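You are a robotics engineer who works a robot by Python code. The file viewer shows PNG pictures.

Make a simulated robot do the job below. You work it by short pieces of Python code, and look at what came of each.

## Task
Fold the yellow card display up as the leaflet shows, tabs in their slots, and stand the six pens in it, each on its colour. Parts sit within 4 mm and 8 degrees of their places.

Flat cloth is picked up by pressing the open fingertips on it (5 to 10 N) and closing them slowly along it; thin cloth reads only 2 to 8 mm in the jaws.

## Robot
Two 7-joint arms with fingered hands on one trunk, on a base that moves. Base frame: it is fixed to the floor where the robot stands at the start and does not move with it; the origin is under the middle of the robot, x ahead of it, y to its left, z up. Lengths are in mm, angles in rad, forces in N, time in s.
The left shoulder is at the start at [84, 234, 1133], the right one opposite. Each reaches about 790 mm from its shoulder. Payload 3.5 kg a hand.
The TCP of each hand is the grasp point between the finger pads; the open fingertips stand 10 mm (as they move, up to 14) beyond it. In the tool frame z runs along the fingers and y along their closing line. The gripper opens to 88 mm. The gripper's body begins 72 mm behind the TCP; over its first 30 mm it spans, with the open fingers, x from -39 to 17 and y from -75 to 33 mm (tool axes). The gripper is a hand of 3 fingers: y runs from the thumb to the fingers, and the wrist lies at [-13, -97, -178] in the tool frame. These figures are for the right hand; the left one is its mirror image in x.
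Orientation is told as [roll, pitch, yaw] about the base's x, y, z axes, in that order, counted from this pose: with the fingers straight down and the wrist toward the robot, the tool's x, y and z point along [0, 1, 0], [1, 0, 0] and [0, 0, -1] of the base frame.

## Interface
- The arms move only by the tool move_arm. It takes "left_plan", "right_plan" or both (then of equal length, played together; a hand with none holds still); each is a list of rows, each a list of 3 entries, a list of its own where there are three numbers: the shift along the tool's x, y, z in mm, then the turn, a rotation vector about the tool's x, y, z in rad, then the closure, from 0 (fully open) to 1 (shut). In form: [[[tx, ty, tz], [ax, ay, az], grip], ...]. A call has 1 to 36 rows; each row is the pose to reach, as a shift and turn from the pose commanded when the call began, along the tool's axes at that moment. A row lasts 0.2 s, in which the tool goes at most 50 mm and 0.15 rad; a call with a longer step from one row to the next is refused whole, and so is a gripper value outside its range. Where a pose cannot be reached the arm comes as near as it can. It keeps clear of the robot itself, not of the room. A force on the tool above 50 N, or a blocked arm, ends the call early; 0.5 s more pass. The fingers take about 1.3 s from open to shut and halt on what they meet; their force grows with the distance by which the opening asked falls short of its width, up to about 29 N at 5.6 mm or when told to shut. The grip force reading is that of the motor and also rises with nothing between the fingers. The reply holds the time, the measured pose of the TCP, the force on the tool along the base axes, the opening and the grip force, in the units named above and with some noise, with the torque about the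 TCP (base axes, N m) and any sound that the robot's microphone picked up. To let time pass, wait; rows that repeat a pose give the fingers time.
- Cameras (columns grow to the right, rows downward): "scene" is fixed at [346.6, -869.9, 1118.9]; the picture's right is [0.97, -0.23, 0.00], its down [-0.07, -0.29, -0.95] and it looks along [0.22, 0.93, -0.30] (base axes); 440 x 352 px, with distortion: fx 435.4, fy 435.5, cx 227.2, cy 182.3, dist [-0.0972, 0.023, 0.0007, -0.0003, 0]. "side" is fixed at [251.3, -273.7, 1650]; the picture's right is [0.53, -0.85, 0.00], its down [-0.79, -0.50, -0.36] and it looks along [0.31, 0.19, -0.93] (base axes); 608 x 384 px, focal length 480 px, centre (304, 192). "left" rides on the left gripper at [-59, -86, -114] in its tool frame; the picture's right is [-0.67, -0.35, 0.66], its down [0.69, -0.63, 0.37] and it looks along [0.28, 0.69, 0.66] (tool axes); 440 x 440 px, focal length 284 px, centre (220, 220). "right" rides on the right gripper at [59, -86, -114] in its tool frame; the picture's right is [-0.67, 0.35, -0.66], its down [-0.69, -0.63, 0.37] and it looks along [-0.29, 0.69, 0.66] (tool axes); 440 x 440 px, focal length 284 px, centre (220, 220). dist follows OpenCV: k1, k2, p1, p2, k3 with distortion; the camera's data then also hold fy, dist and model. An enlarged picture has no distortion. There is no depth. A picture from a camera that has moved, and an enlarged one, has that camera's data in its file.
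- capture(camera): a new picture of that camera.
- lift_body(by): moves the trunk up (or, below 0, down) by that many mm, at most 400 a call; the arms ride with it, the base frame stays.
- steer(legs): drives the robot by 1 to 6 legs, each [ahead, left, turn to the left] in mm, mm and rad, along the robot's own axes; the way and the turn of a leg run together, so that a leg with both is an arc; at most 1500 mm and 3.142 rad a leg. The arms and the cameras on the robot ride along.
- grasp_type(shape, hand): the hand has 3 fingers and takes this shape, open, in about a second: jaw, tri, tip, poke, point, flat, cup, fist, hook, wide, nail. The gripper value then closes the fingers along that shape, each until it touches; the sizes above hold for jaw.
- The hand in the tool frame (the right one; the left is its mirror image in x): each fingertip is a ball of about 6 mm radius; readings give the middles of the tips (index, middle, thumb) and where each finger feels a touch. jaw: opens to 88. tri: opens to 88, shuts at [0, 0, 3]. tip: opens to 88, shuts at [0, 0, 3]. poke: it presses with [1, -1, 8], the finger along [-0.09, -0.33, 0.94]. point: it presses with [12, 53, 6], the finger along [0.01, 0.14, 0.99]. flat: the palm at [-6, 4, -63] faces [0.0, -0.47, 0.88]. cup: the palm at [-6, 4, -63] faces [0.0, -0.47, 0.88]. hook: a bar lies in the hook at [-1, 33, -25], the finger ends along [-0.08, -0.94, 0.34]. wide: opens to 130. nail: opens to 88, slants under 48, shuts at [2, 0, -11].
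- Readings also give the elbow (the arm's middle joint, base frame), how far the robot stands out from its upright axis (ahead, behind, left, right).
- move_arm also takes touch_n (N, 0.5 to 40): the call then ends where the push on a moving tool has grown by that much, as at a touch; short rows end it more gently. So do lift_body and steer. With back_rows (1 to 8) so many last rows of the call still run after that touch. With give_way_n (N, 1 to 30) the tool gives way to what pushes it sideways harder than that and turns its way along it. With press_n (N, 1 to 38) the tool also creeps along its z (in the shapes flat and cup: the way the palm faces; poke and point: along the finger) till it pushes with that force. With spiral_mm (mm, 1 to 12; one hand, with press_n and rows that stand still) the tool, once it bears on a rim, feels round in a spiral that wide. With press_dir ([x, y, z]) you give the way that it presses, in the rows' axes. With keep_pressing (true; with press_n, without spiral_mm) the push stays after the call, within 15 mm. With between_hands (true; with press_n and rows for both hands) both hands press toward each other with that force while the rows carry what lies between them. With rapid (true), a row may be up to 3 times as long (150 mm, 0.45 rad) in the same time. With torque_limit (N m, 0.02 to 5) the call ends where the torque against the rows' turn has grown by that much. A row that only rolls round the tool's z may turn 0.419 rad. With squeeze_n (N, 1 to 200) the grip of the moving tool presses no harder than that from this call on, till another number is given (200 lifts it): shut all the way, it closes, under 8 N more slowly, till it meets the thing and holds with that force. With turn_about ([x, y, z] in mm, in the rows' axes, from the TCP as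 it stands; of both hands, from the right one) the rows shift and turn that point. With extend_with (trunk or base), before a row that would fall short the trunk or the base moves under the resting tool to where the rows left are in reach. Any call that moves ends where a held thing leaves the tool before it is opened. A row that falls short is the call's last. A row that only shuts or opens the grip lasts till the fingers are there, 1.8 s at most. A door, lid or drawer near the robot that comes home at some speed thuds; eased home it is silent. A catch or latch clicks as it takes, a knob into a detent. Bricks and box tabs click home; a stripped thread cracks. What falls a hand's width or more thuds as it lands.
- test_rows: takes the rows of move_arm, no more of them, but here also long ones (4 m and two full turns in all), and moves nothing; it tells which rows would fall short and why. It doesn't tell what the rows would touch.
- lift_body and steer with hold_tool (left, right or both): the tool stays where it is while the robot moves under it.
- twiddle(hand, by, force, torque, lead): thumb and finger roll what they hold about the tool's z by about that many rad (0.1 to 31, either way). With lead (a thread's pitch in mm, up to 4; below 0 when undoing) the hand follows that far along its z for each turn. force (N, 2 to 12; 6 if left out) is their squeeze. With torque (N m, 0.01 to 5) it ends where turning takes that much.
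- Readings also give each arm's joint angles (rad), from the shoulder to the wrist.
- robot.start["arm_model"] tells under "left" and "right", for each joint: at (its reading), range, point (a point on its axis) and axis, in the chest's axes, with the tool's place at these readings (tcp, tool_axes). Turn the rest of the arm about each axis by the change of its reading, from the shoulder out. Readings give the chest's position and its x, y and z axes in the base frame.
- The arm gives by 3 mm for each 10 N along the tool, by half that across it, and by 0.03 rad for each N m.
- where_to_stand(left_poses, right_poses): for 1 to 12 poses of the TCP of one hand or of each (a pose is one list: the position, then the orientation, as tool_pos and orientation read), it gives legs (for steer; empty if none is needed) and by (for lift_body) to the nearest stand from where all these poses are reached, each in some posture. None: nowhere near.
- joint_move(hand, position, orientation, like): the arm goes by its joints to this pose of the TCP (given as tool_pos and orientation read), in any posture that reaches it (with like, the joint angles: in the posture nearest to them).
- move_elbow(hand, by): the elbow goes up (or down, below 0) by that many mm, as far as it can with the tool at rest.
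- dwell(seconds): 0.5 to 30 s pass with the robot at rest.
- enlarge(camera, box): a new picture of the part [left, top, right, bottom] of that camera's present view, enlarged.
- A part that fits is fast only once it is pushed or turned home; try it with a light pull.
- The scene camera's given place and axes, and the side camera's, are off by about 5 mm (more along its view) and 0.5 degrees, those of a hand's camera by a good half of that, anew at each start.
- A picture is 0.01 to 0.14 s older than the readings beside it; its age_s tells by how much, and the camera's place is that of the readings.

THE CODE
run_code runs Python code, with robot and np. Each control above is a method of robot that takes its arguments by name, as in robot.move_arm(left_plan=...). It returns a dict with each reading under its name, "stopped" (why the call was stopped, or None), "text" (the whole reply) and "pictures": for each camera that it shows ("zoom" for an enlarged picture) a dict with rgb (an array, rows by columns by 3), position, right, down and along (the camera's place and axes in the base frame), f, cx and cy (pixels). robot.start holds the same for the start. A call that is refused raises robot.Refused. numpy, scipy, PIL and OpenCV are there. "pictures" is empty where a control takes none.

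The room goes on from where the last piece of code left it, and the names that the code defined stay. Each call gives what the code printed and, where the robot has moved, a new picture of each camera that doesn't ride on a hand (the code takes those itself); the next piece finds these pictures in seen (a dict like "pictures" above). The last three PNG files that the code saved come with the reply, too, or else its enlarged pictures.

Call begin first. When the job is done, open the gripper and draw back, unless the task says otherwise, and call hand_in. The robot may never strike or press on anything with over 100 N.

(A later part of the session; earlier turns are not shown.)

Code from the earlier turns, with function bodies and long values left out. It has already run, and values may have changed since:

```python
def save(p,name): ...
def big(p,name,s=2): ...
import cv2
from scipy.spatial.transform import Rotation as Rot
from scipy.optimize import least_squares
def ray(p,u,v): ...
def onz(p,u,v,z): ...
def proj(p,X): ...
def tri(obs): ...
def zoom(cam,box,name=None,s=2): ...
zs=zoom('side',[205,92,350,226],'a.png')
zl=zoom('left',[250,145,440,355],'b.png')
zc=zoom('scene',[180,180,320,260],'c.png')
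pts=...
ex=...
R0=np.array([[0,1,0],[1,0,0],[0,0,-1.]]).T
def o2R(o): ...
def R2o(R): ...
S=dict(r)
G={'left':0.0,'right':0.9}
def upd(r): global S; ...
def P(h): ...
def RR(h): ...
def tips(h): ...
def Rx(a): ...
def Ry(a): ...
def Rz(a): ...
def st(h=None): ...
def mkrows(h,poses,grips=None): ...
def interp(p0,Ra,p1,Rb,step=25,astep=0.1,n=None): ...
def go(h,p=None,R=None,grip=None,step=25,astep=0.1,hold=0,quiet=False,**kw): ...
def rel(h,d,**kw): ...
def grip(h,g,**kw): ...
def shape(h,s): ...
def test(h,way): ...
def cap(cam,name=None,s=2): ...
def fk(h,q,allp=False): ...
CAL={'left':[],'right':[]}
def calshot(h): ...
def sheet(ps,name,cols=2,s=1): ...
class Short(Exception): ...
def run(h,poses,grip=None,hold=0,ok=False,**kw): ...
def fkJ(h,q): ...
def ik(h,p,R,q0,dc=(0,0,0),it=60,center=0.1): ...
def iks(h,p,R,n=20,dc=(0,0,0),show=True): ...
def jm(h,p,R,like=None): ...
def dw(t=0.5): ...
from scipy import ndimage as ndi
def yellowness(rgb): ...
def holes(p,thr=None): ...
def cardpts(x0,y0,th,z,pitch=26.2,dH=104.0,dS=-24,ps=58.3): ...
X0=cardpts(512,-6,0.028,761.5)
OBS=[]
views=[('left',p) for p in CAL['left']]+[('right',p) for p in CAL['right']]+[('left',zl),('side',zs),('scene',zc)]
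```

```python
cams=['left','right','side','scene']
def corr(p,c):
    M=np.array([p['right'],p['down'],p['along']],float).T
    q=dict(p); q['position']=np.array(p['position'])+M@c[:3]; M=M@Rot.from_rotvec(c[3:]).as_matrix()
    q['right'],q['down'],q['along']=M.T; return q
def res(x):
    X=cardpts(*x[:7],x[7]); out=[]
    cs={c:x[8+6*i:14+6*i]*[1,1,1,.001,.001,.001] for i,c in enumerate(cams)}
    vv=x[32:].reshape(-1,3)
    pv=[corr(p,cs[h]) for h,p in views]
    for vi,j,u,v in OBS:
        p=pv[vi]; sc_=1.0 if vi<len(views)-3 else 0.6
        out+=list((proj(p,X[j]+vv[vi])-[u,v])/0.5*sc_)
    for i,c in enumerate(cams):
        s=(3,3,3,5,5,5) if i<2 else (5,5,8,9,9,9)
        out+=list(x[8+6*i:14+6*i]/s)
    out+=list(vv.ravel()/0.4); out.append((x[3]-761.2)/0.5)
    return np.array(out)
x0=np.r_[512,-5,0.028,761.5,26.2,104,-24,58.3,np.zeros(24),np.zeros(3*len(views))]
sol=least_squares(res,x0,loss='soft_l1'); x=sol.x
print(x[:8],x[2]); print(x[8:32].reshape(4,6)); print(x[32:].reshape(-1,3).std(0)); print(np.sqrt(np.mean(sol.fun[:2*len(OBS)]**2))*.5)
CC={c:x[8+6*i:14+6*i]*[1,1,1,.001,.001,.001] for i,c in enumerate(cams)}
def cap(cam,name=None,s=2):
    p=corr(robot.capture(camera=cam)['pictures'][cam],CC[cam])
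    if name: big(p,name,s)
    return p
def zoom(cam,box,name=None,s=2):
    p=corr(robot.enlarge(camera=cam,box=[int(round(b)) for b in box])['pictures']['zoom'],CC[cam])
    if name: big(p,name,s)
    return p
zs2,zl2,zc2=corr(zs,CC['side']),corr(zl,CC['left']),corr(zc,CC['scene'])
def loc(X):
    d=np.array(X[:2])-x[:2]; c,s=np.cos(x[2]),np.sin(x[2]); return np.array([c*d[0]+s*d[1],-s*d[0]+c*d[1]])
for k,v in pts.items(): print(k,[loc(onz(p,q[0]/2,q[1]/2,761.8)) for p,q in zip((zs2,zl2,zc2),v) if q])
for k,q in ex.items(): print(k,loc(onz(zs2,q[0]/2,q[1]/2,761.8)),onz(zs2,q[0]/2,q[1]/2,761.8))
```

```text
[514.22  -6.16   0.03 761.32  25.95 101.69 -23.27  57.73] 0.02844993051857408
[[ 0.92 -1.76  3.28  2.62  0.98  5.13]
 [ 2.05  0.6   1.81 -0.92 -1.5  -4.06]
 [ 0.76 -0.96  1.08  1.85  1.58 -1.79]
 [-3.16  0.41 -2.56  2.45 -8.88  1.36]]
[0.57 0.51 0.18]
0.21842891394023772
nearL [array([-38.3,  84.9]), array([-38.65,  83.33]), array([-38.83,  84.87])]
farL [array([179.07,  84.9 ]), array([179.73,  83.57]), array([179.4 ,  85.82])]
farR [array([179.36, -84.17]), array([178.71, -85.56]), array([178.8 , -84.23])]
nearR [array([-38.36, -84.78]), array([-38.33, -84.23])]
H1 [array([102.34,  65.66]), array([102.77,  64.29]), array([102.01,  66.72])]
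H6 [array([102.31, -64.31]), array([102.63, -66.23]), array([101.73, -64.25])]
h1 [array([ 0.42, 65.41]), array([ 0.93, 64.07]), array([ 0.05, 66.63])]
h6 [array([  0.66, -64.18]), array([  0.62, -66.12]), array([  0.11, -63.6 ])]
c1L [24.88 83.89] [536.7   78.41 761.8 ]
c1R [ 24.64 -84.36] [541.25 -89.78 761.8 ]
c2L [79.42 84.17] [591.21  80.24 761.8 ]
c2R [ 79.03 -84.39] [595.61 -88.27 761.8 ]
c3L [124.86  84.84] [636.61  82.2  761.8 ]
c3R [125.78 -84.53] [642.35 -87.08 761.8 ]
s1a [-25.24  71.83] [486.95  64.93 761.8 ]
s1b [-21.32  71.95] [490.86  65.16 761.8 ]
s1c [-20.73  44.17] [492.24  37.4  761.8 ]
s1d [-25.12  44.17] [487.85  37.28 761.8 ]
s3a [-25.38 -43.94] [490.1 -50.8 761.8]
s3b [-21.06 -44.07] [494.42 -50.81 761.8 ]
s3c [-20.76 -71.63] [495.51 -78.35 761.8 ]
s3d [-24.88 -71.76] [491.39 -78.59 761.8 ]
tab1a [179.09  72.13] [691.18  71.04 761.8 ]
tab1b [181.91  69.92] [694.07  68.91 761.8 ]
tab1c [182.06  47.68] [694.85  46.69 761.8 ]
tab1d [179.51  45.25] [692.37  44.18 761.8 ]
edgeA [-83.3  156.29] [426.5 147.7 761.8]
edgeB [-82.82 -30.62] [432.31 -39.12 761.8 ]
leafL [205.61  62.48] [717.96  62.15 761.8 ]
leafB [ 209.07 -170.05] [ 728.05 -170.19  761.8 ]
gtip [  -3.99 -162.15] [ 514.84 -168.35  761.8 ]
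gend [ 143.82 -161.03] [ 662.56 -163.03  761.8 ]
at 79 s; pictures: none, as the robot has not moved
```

```python
TZ=760.0
CARD=np.array([x[0],x[1],x[2]])
def W(a,b,z):
    c,s=np.cos(CARD[2]),np.sin(CARD[2]); return np.array([CARD[0]+c*a-s*b,CARD[1]+s*a+c*b,z])
Rp=Rz(20)@R0
tp=np.array([0.8,3.0,4.0])
go('right',W(60,0,800)-Rp@tp,Rp,hold=1)
go('right',W(60,0,772)-Rp@tp,Rp,hold=1)
def press(h,n,rows=4,dirw=(0,0,-1),poses=None,**kw):
    d=RR(h).T@np.array(dirw,float)
    pl=[[[0,0,0],[0,0,0],G[h]]]*rows if poses is None else mkrows(h,poses)
    r=upd(robot.move_arm(**{h+'_plan':pl},press_n=n,press_dir=[float(v) for v in d],**kw)); st(h); return r
press('right',4,8)
p0=P('right'); press('right',4,poses=interp(p0,RR('right'),p0+[-22,0,0],RR('right'),2.5))
print(S['right_fingertips'])
rel('right',[0,0,40],step=10)
go('right',[520,-100,920],Rz(25)@Ry(10)@R0,hold=2)
p=cap('right','a.png')
def fitcard(p,idx=None,z=761.3,tol=10):
    global CARD
    Xm=cardpts(CARD[0],CARD[1],CARD[2],z,26,101.7,-23.25,57.8); A=[];B=[]
    for u,v,a in holes(p):
        X=onz(p,u,v,z); d=np.linalg.norm(Xm-X,axis=1); j=d.argmin()
        if d[j]<tol and (idx is None or j in idx): A.append(j);B.append(X)
    s=least_squares(lambda c:(cardpts(*c,z,26,101.7,-23.25,57.8)[A]-np.array(B))[:,:2].ravel(),CARD,loss='soft_l1',f_scale=0.5)
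    CARD=s.x; print('card',CARD[:2],np.degrees(CARD[2]).round(2),len(A),'rms',np.sqrt(np.mean(s.fun**2)).round(2))
CARD[0]-=21; fitcard(p)
```

```text
right [572.7  -6.9 807.2] rpy [ 0.2 -0.1 20. ] F [0.0, 0.2, 0.4] w 0.0 gf 0.0
right [570.8  -6.2 774.8] rpy [ 0.2 -0.1 20. ] F [0.3, -1.0, 0.2] w 0.0 gf 0.0
right [572.2  -5.6 770.2] rpy [ 0.2 -0.1 20. ] F [0.09, -0.31, 2.7] w 0.0 gf 0.0
   ! ['right_touch: [[3.7, 1.1, 7.7], -, -]']
right [548.9  -6.  771.4] rpy [ 0.2 -0.1 20. ] F [0.6, -1.2, 0.5] w 0.0 gf 0.0
   ! ['right_touch: [[4.1, 1.1, 7.9], -, -]']
[[2.1, -2.8, 2.0], [-7.8, -3.2, -39.1], [4.6, -2.3, -34.8]]
right [550.8  -6.  812.9] rpy [ 0.2 -0.1 20. ] F [-0.1, 0.3, -0.3] w 0.0 gf 0.1
right [519.2 -99.2 917.8] rpy [-0.2 10.4 25. ] F [-0.13, 0.11, -0.04] w 0.0 gf 0.1
card [499.4   -5.17] -0.39 14 rms 0.22
at 90 s; pictures: scene, side, a.png
```

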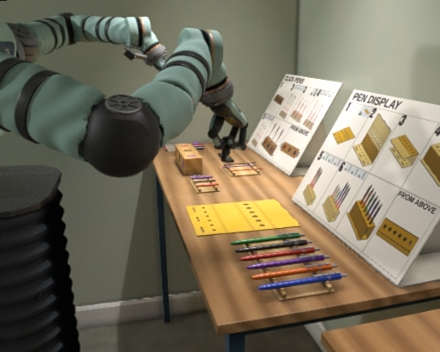

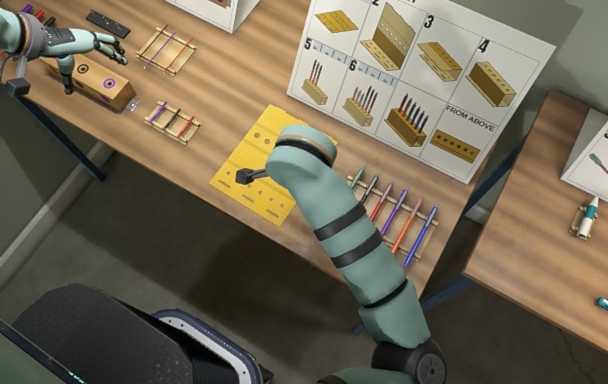

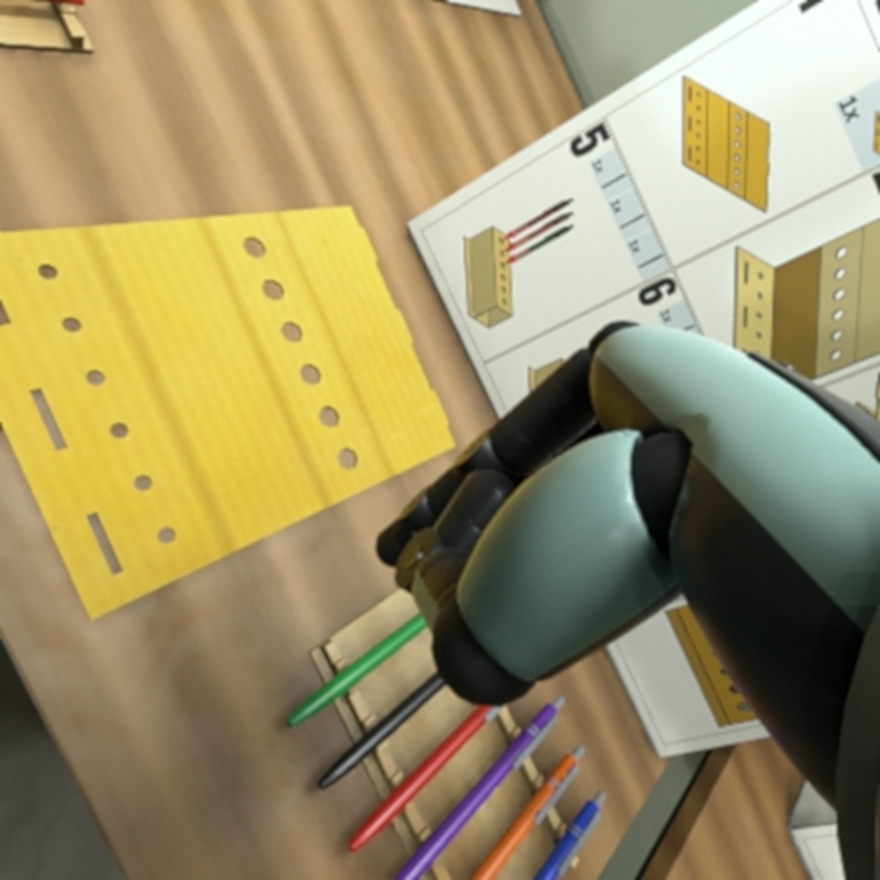

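```python
def settle(h,p,R,tol=0.7,n=3,**kw):
    for i in range(n):
        dw(0.5)
        if np.linalg.norm(P(h)-p)<tol and Rot.from_matrix(R@RR(h).T).magnitude()<0.012: break
        go(h,p,R,quiet=True,**kw)
    else: dw(0.5)
    st(h)
go('right',[560,-200,920],Rz(10)@R0)
shape('right','nail'); grip('right',0.65)
shape('left','poke'); print(S['left_fingertips'])
RL=Rx(-25)@Rz(-35)@Ry(-12)@R0
tl=np.array([-0.8,2.0,4.0])
go('left',W(-10,36,840)-RL@tl,RL)
go('left',W(-10,36,774)-RL@tl,RL); settle('left',W(-10,36,772)-RL@tl,RL)
print(tips('left'))
press('left',8,10,keep_pressing=True); print(tips('left'),S['left_fingertips'])
```

```text
right [ 559.1 -202.   920.7] rpy [ 0.2  0.  10. ] F [0.0, 0.3, 0.3] w 0.0 gf 0.0
right [ 558.9 -201.8  920.8] rpy [ 0.1  0.  10.1] F [-0.14, -0.12, -0.04] w 31.2 gf 0.1
[[-0.5, 6.9, 3.9], [8.6, -3.1, -34.6], [-10.0, 2.4, -33.4]]
left [489.8  34.5 843.8] rpy [-22.3 -25.3 -27.7] F [0.0, 0.1, 0.3] w 0.1 gf 0.1
left [486.7  32.5 773.6] rpy [-22.4 -25.3 -27.7] F [-1.2, -0.2, 0.7] w 0.1 gf 0.1
left [488.   33.9 773. ] rpy [-22.2 -25.4 -27.7] F [-0.43, -0.04, 0.17] w 0.1 gf 0.0
[[488.17  30.72 771.91]
 [482.85  61.81 801.45]
 [477.05  48.71 801.8 ]]
left [486.6  34.1 767.5] rpy [-22.3 -25.7 -27.7] F [-0.33, 0.45, 6.36] w 0.1 gf 0.1
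   ! ['left_still pressing with: 8', 'left_touch: [[3.1, 2.2, 8.1], -, -]']
[[486.37  30.8  765.2 ]
 [481.38  62.13 795.83]
 [475.56  49.03 796.2 ]] [[-1.8, 0.2, 3.6], [8.1, -3.6, -39.2], [-5.1, -2.6, -33.7]]
at 106 s; pictures: scene, side
```

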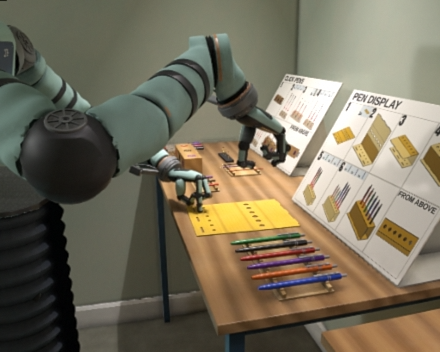

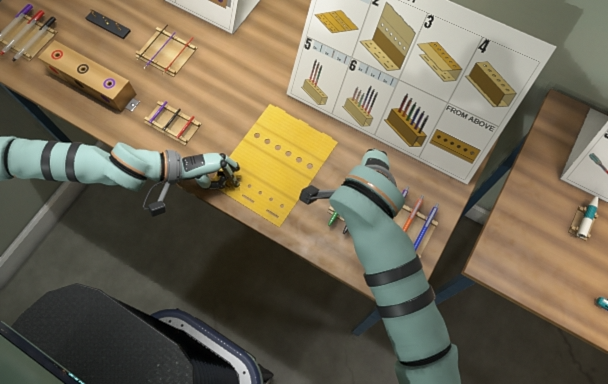

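```python
RN=Ry(6)@R0
ti=np.array(S['right_fingertips'][0]); print(S['right_fingertips'])
tgt=W(191,27,790)-RN@ti
go('right',tgt+[-20,0,70],RN)
go('right',tgt,RN); settle('right',tgt-[0,0,15],RN); print(tips('right'))
press('right',3,10); print(tips('right'))
def look(X,name,cam='scene',w=40,s=2):
    p=cap(cam); q=proj(p,X); H,Wd=p['rgb'].shape[:2]; hh=w*H/Wd
    q=np.clip(q,[w,hh],[Wd-w,H-hh])
    return zoom(cam,[q[0]-w,q[1]-hh,q[0]+w,q[1]+hh],name,s)
look(W(180,27,775),'a.png'); look(W(180,27,765),'b.png','right',70); look(W(180,27,765),'c.png','left',50)
```

```text
[[1.3, 21.7, -9.5], [-8.0, -3.0, -40.5], [0.7, -22.2, -12.1]]
right [650.5  18.6 853. ] rpy [ 0.   6.  -0.2] F [0.6, 0.2, -0.7] w 30.9 gf 0.1
   ! ['left_still pressing with: 8', 'left_touch: [[2.3, 2.6, 6.9], -, -]']
right [667.9  21.1 781.7] rpy [-0.2  5.7  0.2] F [-0.1, -0.8, 0.6] w 30.9 gf 0.0
   ! ['left_still pressing with: 8', 'left_touch: [[1.4, 3.3, 6.9], -, -]']
right [668.2  19.4 765.4] rpy [0.1 5.7 0.2] F [-0.05, 0.21, 0.08] w 30.9 gf 0.1
   ! ['left_still pressing with: 8', 'left_touch: [[2.3, 4.4, 6.8], -, -]']
[[690.73  20.78 772.69]
 [669.29  11.36 805.99]
 [647.32  20.   779.66]]
right [666.2  20.8 756.3] rpy [0.1 5.7 0.3] F [0.21, -0.16, 0.8] w 31.6 gf 0.1
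   ! ['left_still pressing with: 8', 'left_touch: [[1.6, 3.5, 7.0], -, -]', 'right_touch: [[3.4, 18.1, -5.4], -, -]']
[[688.85  21.99 764.8 ]
 [667.26  12.72 796.88]
 [645.3   21.37 770.54]]
at 117 s; pictures: scene, side, a.png, b.png, c.png
```

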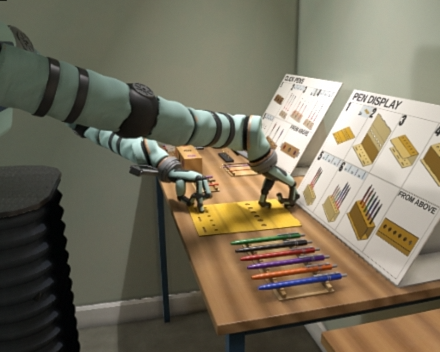

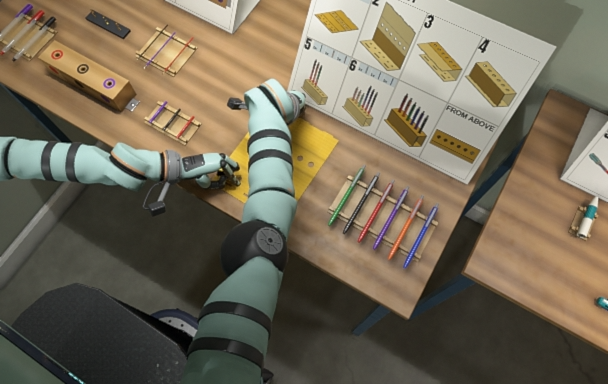

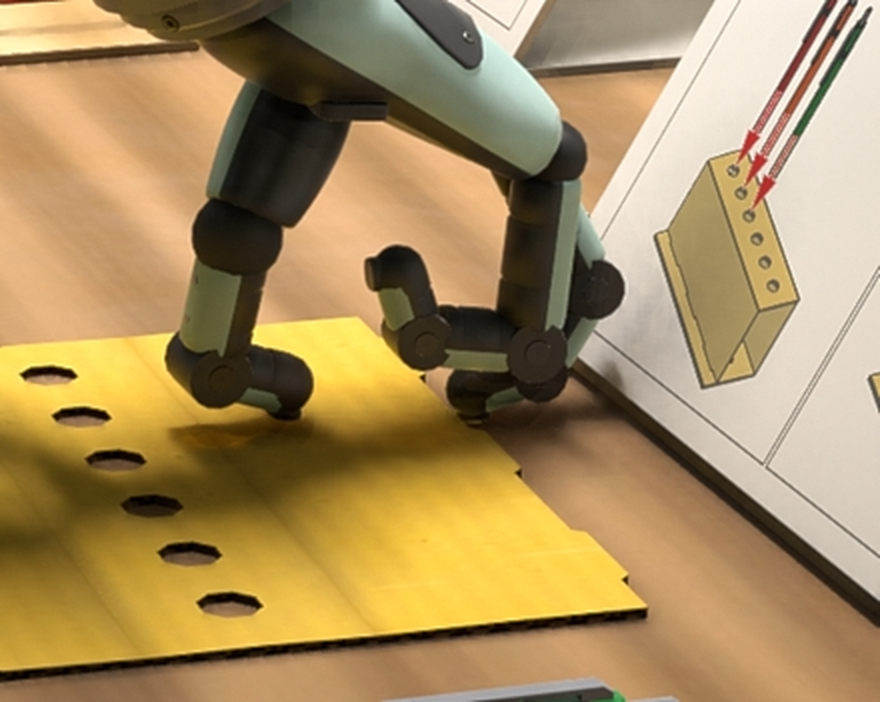

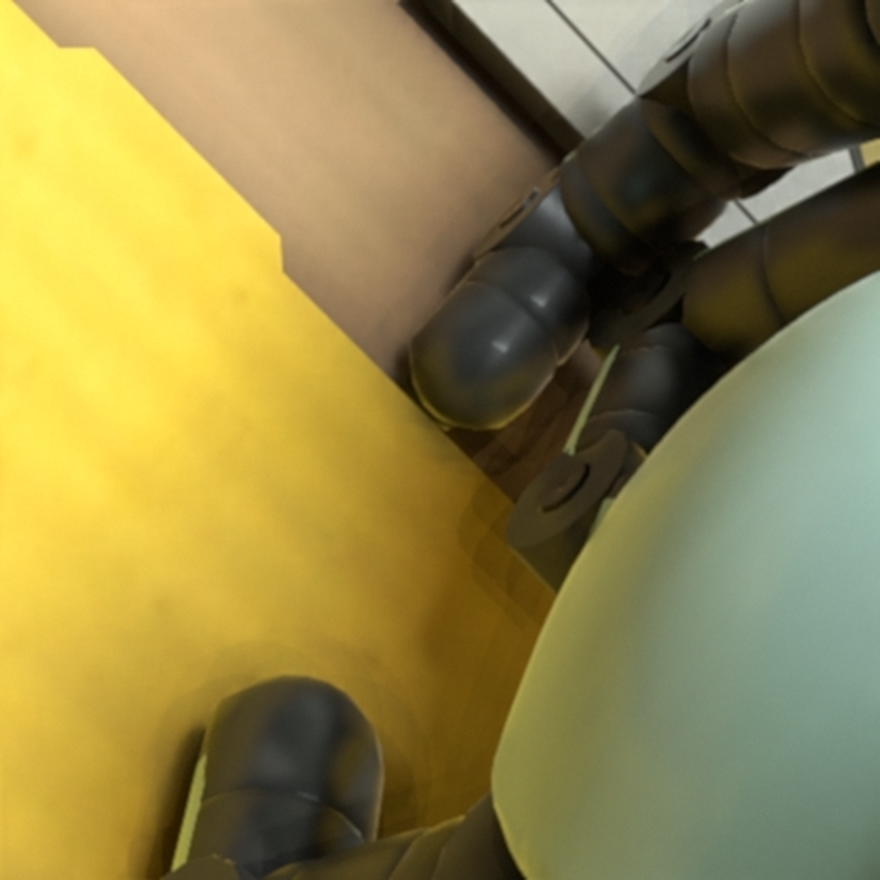

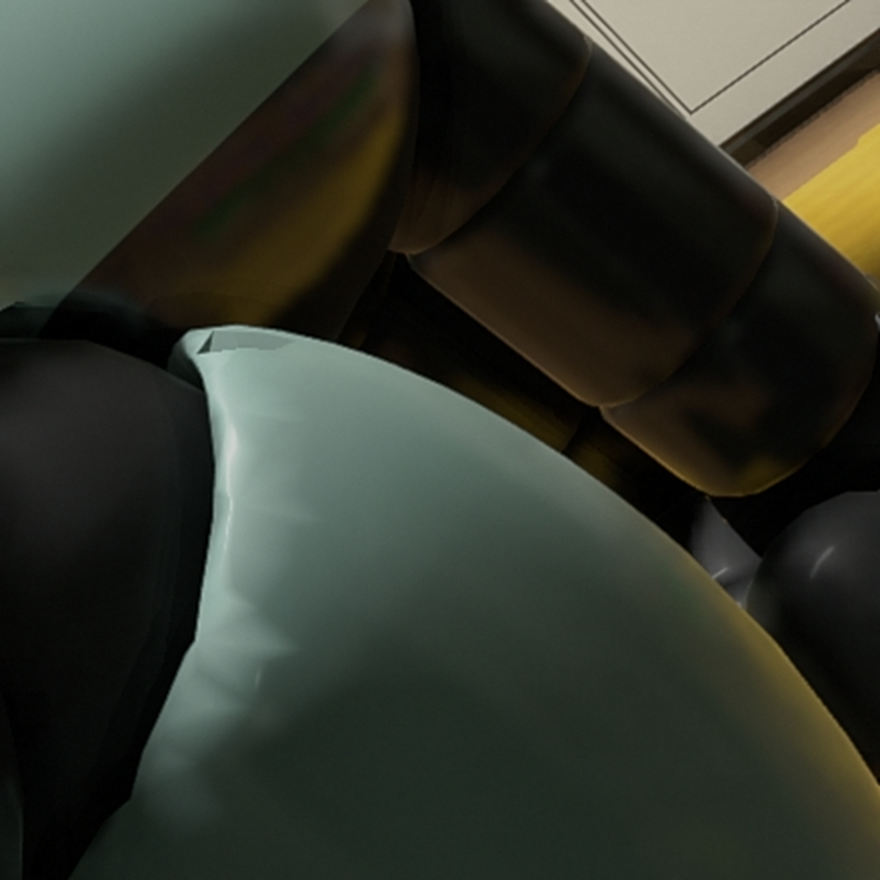

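```python
for i in range(3):
    p0=P('right'); press('right',3,poses=interp(p0,RR('right'),p0+[-4,0,0],RR('right'),1)+[(p0+[-4,0,0],RR('right'))]*2); print(tips('right')[0], S['left_contact_force'])
look(W(180,27,775),'a.png',w=25); look(W(180,27,765),'b.png','right',70)
```

```text
right [665.   19.3 759.2] rpy [0.2 5.6 0.3] F [1.62, 0.15, 3.86] w 31.6 gf 0.1
   ! ['left_still pressing with: 8', 'left_touch: [[2.0, 3.2, 7.6], -, -]', 'right_touch: [[3.4, 18.8, -4.0], -, -]']
[688.08  20.38 767.2 ] [1.6, -0.1, 8.9]
right [660.6  20.1 759.2] rpy [0.2 5.7 0.3] F [5.17, 0.02, 2.32] w 32.2 gf 0.0
   ! ['left_still pressing with: 8', 'left_touch: [[2.2, 2.5, 7.6], -, -]', 'right_touch: [[-0.8, 20.0, -4.6], -, -]']
[684.87  20.99 766.84] [-2.3, -0.4, 8.1]
right [657.2  19.8 757.9] rpy [0.2 5.6 0.3] F [8.91, -0.11, 3.35] w 32.0 gf 0.0
   ! ['left_still pressing with: 8', 'left_touch: [[2.7, 4.2, 7.7], -, -]', 'right_touch: [[-1.4, 19.3, -5.5], -, -]']
[679.98  20.79 764.93] [-6.1, 0.4, 9.8]
at 122 s; pictures: scene, side, a.png, b.png
```

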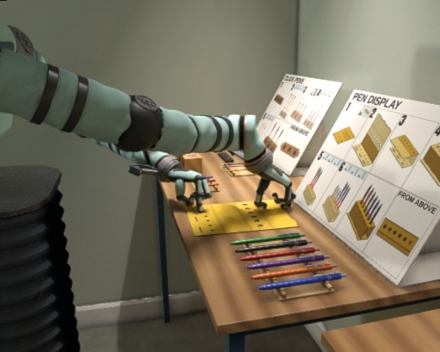

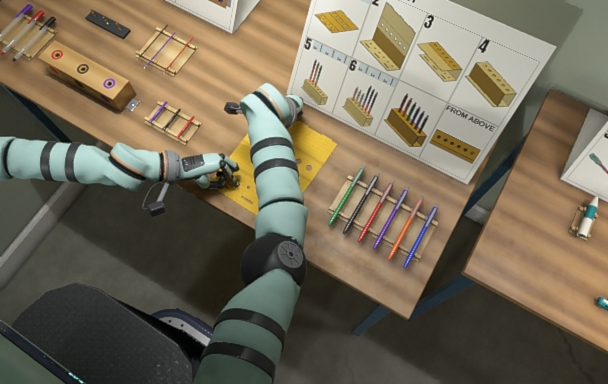

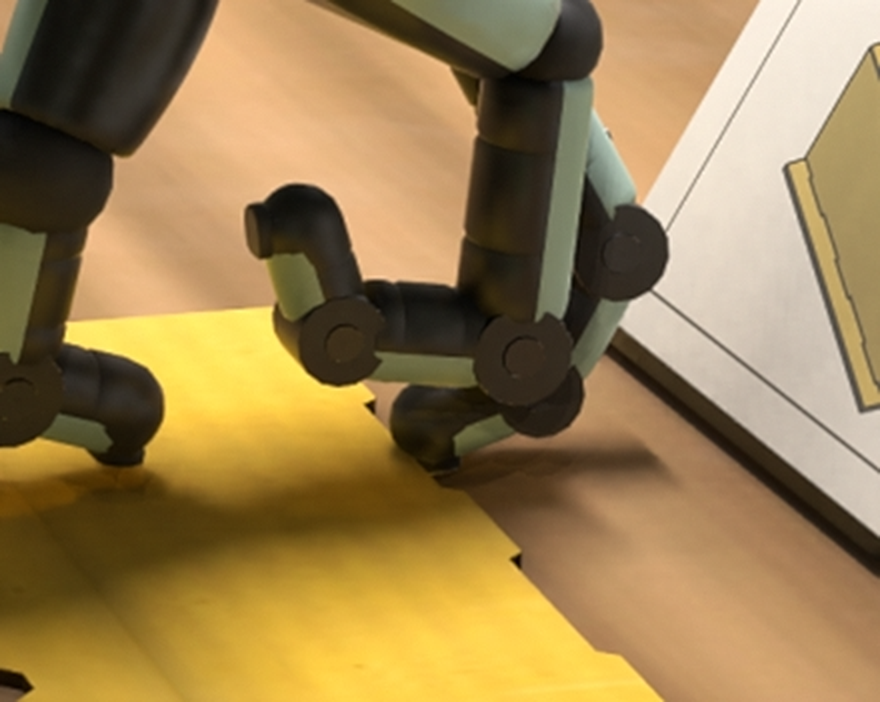

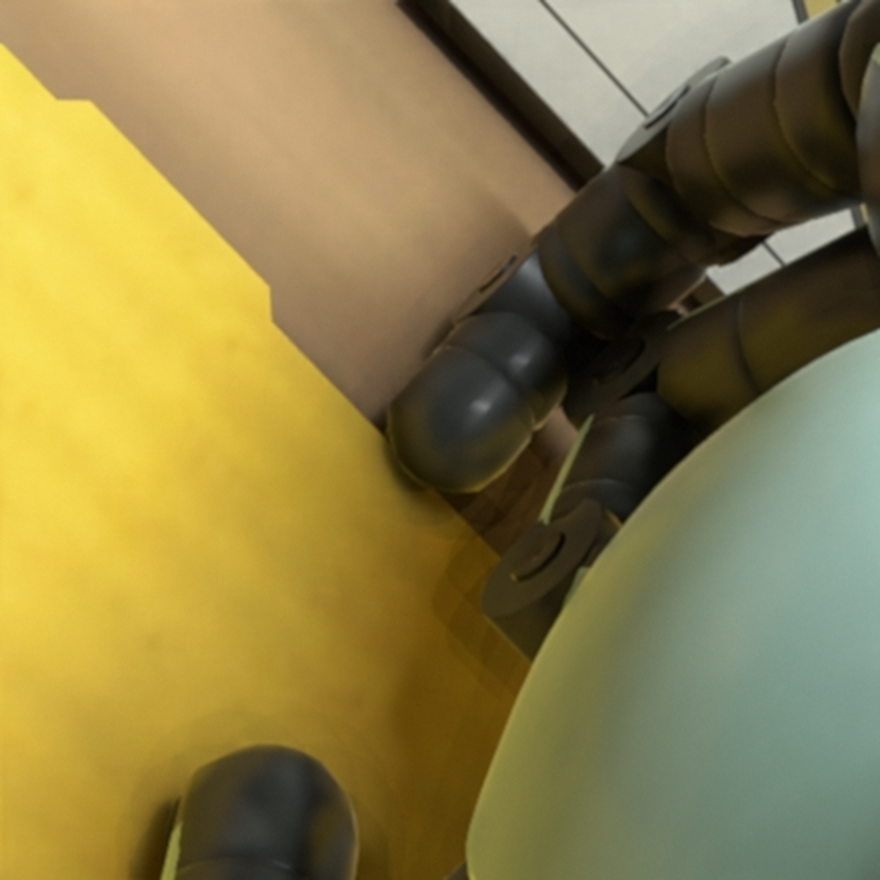

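```python
rel('right',[0.5,0,7],step=1,hold=2); print(tips('right')[0], S['left_contact_force'])
look(W(150,-10,775),'a.png',w=40); look(W(180,27,765),'b.png','right',70)
```

```text
right [656.6  18.  764.6] rpy [0.1 5.7 0.1] F [10.91, -0.82, 0.52] w 31.4 gf 0.1
   ! ['left_still pressing with: 8', 'left_touch: [[3.1, 4.2, 8.4], -, -]', 'right_touch: [[-1.7, 18.2, -5.3], -, -]']
[678.21  18.73 773.81] [-7.9, 0.0, 6.7]
at 124 s; pictures: scene, side, a.png, b.png
```

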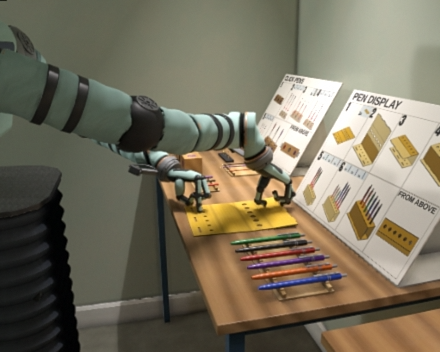

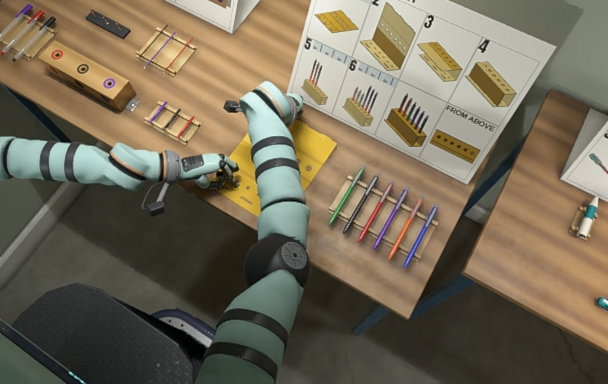

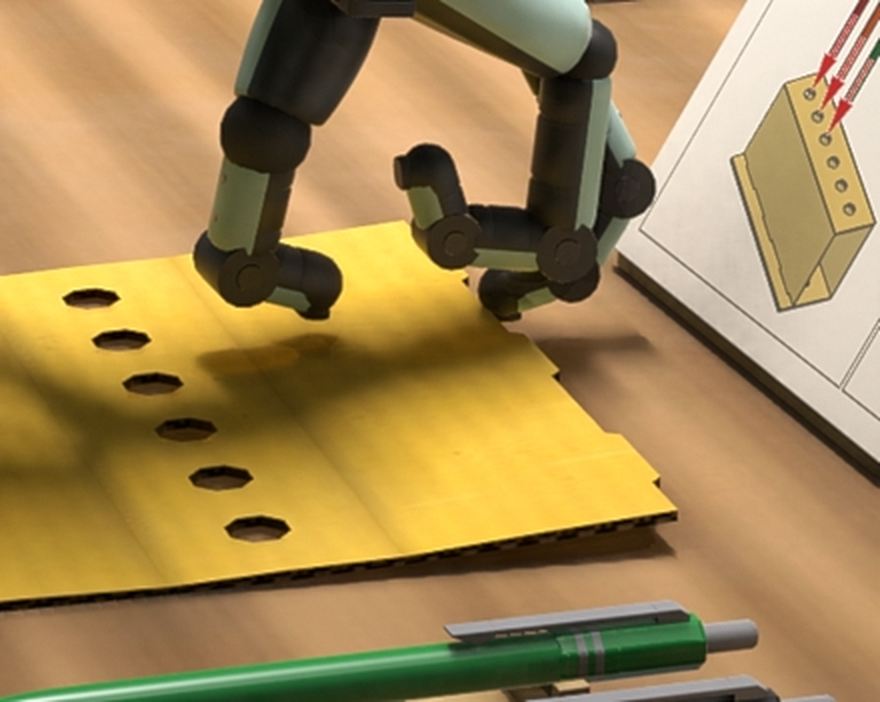

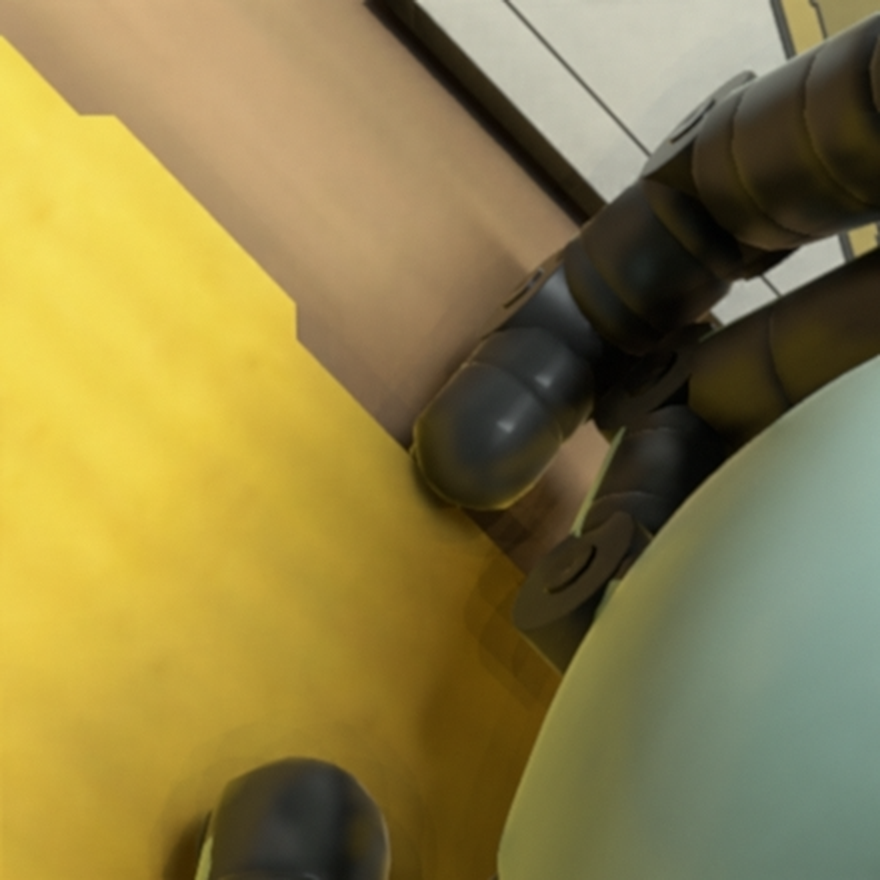

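```python
def F(h): return np.array(S.get(h+'_mean force',S[h+'_contact_force']))
c1=W(21,27,761)
for i in range(7):
    t=tips('right')[0]-[3,0,5]; rad=t-c1; rad[1]=0; L=np.linalg.norm(rad); e=rad/L; n=np.array([-e[2],0,e[0]])
    fr=F('right')@e
    d=n*5+e*np.clip((fr-5)*0.3,-2,1)
    rel('right',d,step=1.5,hold=3,quiet=True); print(tips('right')[0],'L %.1f'%L,F('right'),'tang %.2f'%(F('right')@n))
look(W(110,-10,785),'a.png',w=70); look(W(180,27,795),'b.png','right',70)
```

```text
[678.51  19.33 777.71] L 154.8 [-0.13  0.06  0.01] tang 0.02
[675.71  20.23 781.31] L 155.4 [-0.03 -0.13 -0.33] tang -0.33
[674.61  21.43 786.61] L 152.9 [-0.18 -0.08  0.11] tang 0.13
[671.71  20.03 792.11] L 152.4 [0.11 0.01 0.11] tang 0.09
[669.91  21.53 797.91] L 150.4 [ 0.02 -0.21  0.02] tang 0.02
[666.41  19.23 801.01] L 149.8 [-0.25 -0.12 -0.02] tang 0.03
[663.81  20.93 806.51] L 147.1 [-0.29 -0.05 -0.03] tang 0.04
at 138 s; pictures: scene, side, a.png, b.png
```

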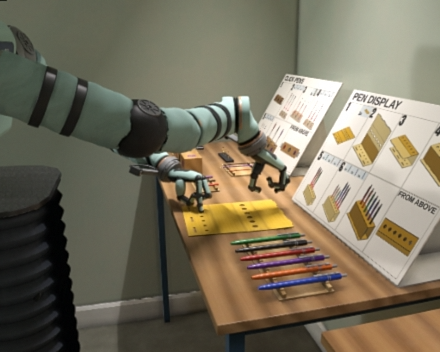

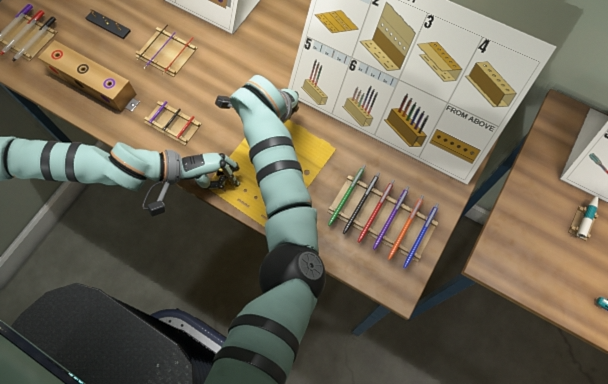

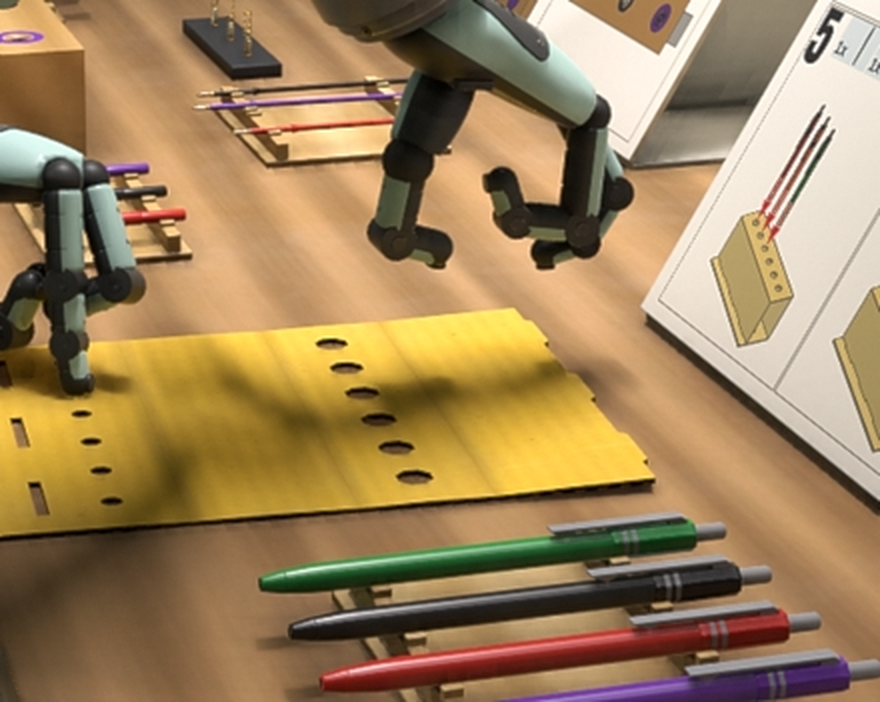

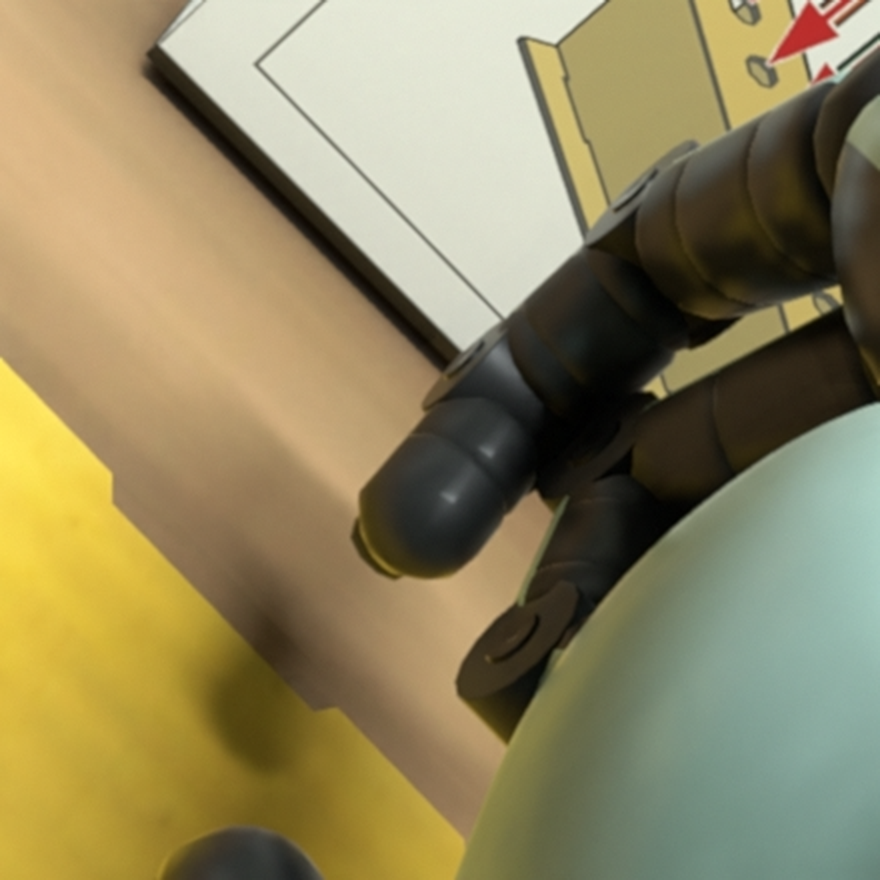

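```python
import time; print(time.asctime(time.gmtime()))
p=cap('right'); fitcard(p)
tgt=W(190,27,785)-RN@ti
go('right',tgt,RN,step=10); settle('right',tgt-[0,0,13],RN)
press('right',2,10); print(tips('right')[0]); z0=P('right')[2]
press('right',2,8); print(tips('right')[0])
press('right',8,14,dirw=(-1,0,0)); print(tips('right')[0])
look(W(180,27,775),'a.png',w=25)
```

```text
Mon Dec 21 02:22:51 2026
Traceback (most recent call last):
  File "code25", line 3, in <module>
    p=cap('right'); fitcard(p)
                    ~~~~~~~^^^
  File "code19", line 26, in fitcard
    s=least_squares(lambda c:(cardpts(*c,z,26,101.7,-23.25,57.8)[A]-np.array(B))[:,:2].ravel(),CARD,loss='soft_l1',f_scale=0.5)
  File "code19", line 26, in <lambda>
    s=least_squares(lambda c:(cardpts(*c,z,26,101.7,-23.25,57.8)[A]-np.array(B))[:,:2].ravel(),CARD,loss='soft_l1',f_scale=0.5)
                              ~~~~~~~~~~~~~~~~~~~~~~~~~~~~~~~~~~~~~^~~~~~~~~~~~
ValueError: operands could not be broadcast together with shapes (0,3) (0,)
at 138 s; pictures: none, as the robot has not moved
```

```python
tgt=W(188,27,785)-RN@ti
go('right',tgt,RN,step=10); settle('right',tgt-[0,0,13],RN)
press('right',2,10); print(tips('right')[0]); z0=P('right')[2]
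press('right',2,8); print(tips('right')[0])
press('right',8,14,dirw=(-1,0,0)); print(tips('right')[0])
look(W(180,27,775),'a.png',w=25)
```

```text
right [665.9  18.9 776.9] rpy [-0.3  6.1  0.2] F [0.1, -0.4, -0.2] w 31.5 gf 0.1
   ! ['left_still pressing with: 8', 'left_touch: [[1.6, 4.4, 7.8], -, -]']
right [666.1  18.3 766.7] rpy [0.1 6.  0.1] F [-0.38, -0.14, 0.16] w 31.5 gf 0.0
   ! ['left_still pressing with: 8', 'left_touch: [[2.5, 4.1, 8.4], -, -]']
right [665.6  18.1 759.1] rpy [0.  6.  0.1] F [-0.05, -0.05, -0.36] w 31.5 gf 0.1
   ! ['left_still pressing with: 8', 'left_touch: [[2.2, 4.3, 7.8], -, -]']
[687.27  18.84 768.18]
right [666.2  19.  757.2] rpy [0.  5.8 0.2] F [-0.21, 0.43, 2.09] w 30.8 gf 0.0
   ! ['left_still pressing with: 8', 'left_touch: [[1.7, 5.2, 8.1], -, -]', 'right_touch: [[4.5, 18.4, -3.8], -, -]']
[686.49  20.36 766.  ]
right [653.5  18.5 758.2] rpy [0.  5.7 0.2] F [1.38, 0.13, 5.22] w 31.3 gf 0.0
   ! ['left_still pressing with: 8', 'left_touch: [[2.7, 3.9, 7.8], -, -]', 'right_touch: [[4.0, 18.9, -4.2], -, -]']
[676.21  19.87 766.29]
at 151 s; pictures: scene, side, a.png
```

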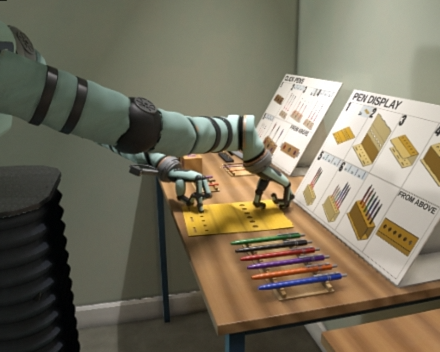

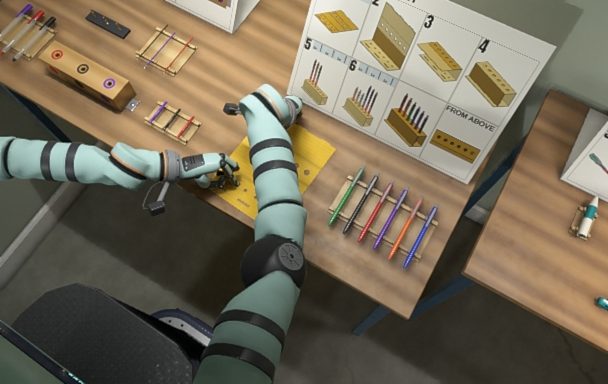

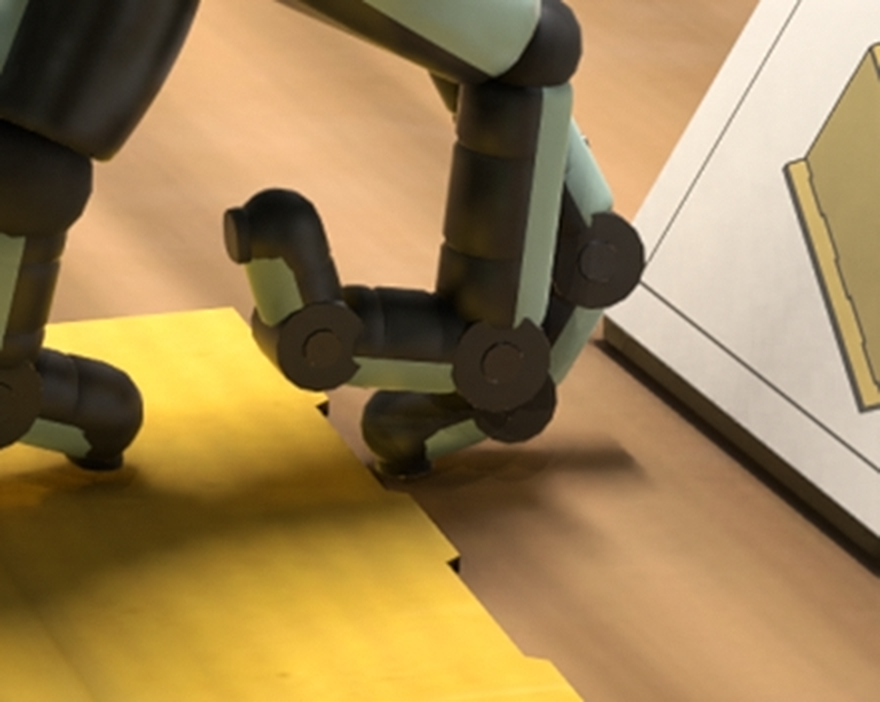

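```python
st('left'); print(tips('left')[0])
pz=look(W(70,0,762),'b.png',w=70)
hs=holes(pz); print(np.array([onz(pz,u,v,761.3) for u,v,a in hs]))
press('right',5,10,dirw=(-1,0,0)); print(tips('right')[0])
look(W(170,27,775),'a.png',w=25)
```

```text
left [488.1  34.8 767.9] rpy [-22.5 -25.8 -27.7] F [-1.35, -0.05, 7.69] w 0.1 gf 0.1
   ! ['left_still pressing with: 8', 'left_touch: [[2.7, 3.9, 7.8], -, -]', 'right_touch: [[4.0, 18.9, -4.2], -, -]']
[489.8   31.55 766.95]
[[591.68  58.36 761.3 ]
 [466.66  60.01 761.3 ]
 [590.96  32.69 761.3 ]
 [589.83   6.81 761.3 ]
 [487.83  12.37 761.3 ]
 [589.07 -17.9  761.3 ]
 [463.58  -1.96 761.3 ]
 [486.7  -14.12 761.3 ]
 [587.3  -45.09 761.3 ]
 [485.67 -39.35 761.3 ]
 [586.39 -70.73 761.3 ]
 [460.84 -59.89 761.3 ]
 [484.51 -65.97 761.3 ]]
right [649.2  19.7 757.9] rpy [0.  5.7 0.2] F [1.74, -0.01, 4.25] w 31.4 gf 0.0
   ! ['left_still pressing with: 8', 'left_touch: [[1.5, 5.4, 8.5], -, -]', 'right_touch: [[4.2, 19.0, -4.8], -, -]']
[671.36  21.17 766.55]
at 153 s; pictures: scene, side, b.png, a.png
```

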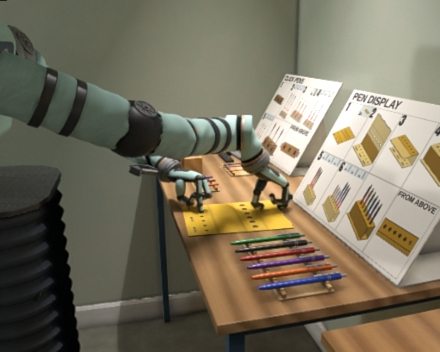

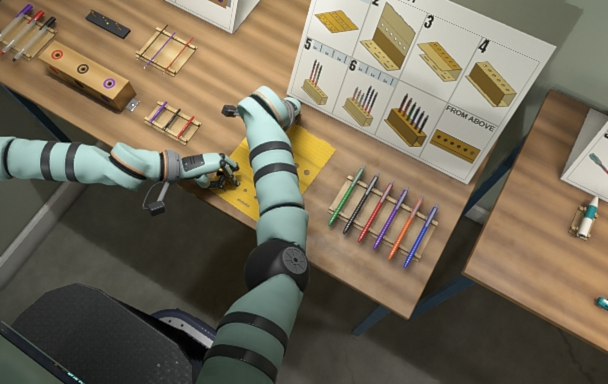

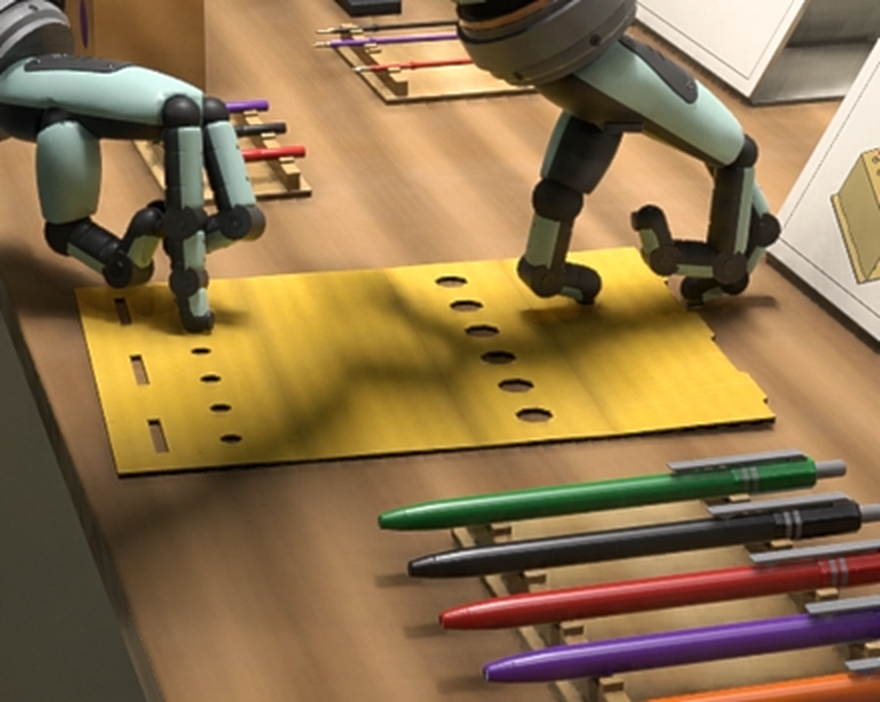

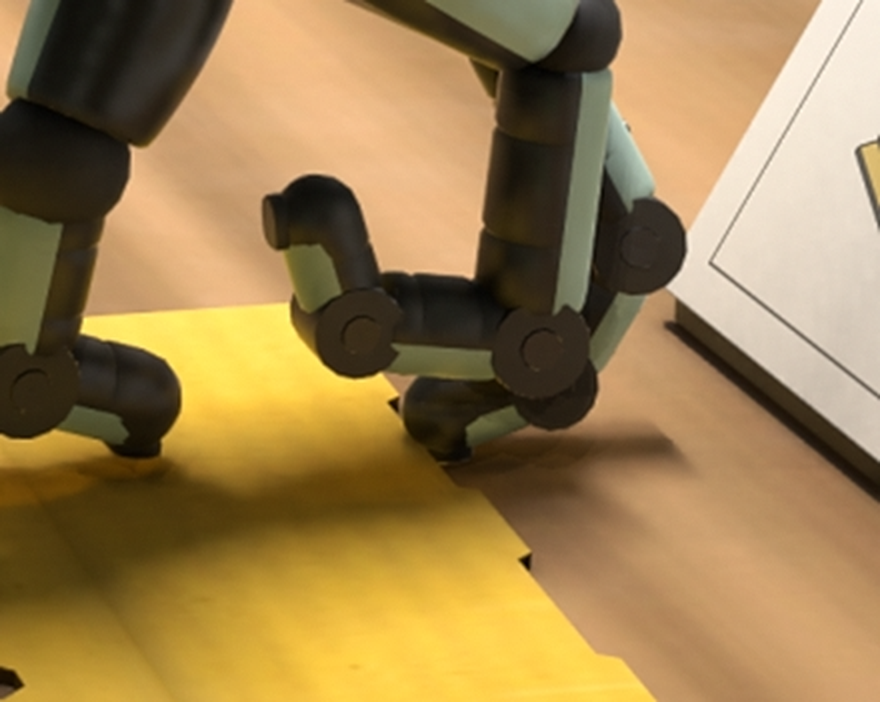

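```python
CARD[:]=[487.3,-1,np.radians(-2.5)]
press('left',13,8,keep_pressing=True)
press('right',5,8,dirw=(-1,0,0)); print(tips('right')[0])
for i in range(3):
    p0=P('right'); press('right',5,dirw=(-1,0,0),poses=interp(p0,RR('right'),p0+[0,0,4],RR('right'),0.7)+[(p0+[0,0,4],RR('right'))]*3); print(tips('right')[0])
    if F('right')[0]<2: break
look(W(130,-10,775),'a.png',w=45)
```

```text
left [487.9  35.3 767.6] rpy [-22.5 -26.1 -27.7] F [-1.75, 1.25, 12.53] w 0.1 gf 0.0
   ! ['left_still pressing with: 13', 'left_touch: [[2.2, 5.7, 7.8], -, -]', 'right_touch: [[2.8, 18.9, -5.5], -, -]']
right [648.3  18.8 758.3] rpy [0.  5.7 0.2] F [3.75, 0.68, 3.6] w 31.8 gf 0.1
   ! ['left_still pressing with: 13', 'left_touch: [[3.2, 4.9, 8.2], -, -]', 'right_touch: [[1.8, 19.1, -5.3], -, -]']
[670.93  19.87 766.6 ]
right [648.8  18.2 760.1] rpy [-0.1  5.9  0.3] F [6.33, 0.51, 0.14] w 31.7 gf 0.1
   ! ['left_still pressing with: 13', 'left_touch: [[3.2, 4.5, 8.2], -, -]', 'right_touch: [[-1.9, 18.1, -5.8], -, -]']
[672.11  18.33 767.74]
right [650.   19.  765.1] rpy [-0.1  5.9  0.3] F [4.98, -0.25, 0.23] w 30.8 gf 0.0
   ! ['left_still pressing with: 13', 'left_touch: [[3.4, 4.5, 7.4], -, -]', 'right_touch: [[-2.4, 18.2, -4.2], -, -]']
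[672.5   20.42 772.73]
right [648.6  18.1 769.5] rpy [-0.1  5.9  0.3] F [4.23, -0.43, 0.12] w 32.0 gf 0.1
   ! ['left_still pressing with: 13', 'left_touch: [[2.8, 4.9, 7.9], -, -]', 'right_touch: [[-2.1, 17.5, -6.3], -, -]']
[671.21  19.72 777.21]
at 165 s; pictures: scene, side, a.png
```

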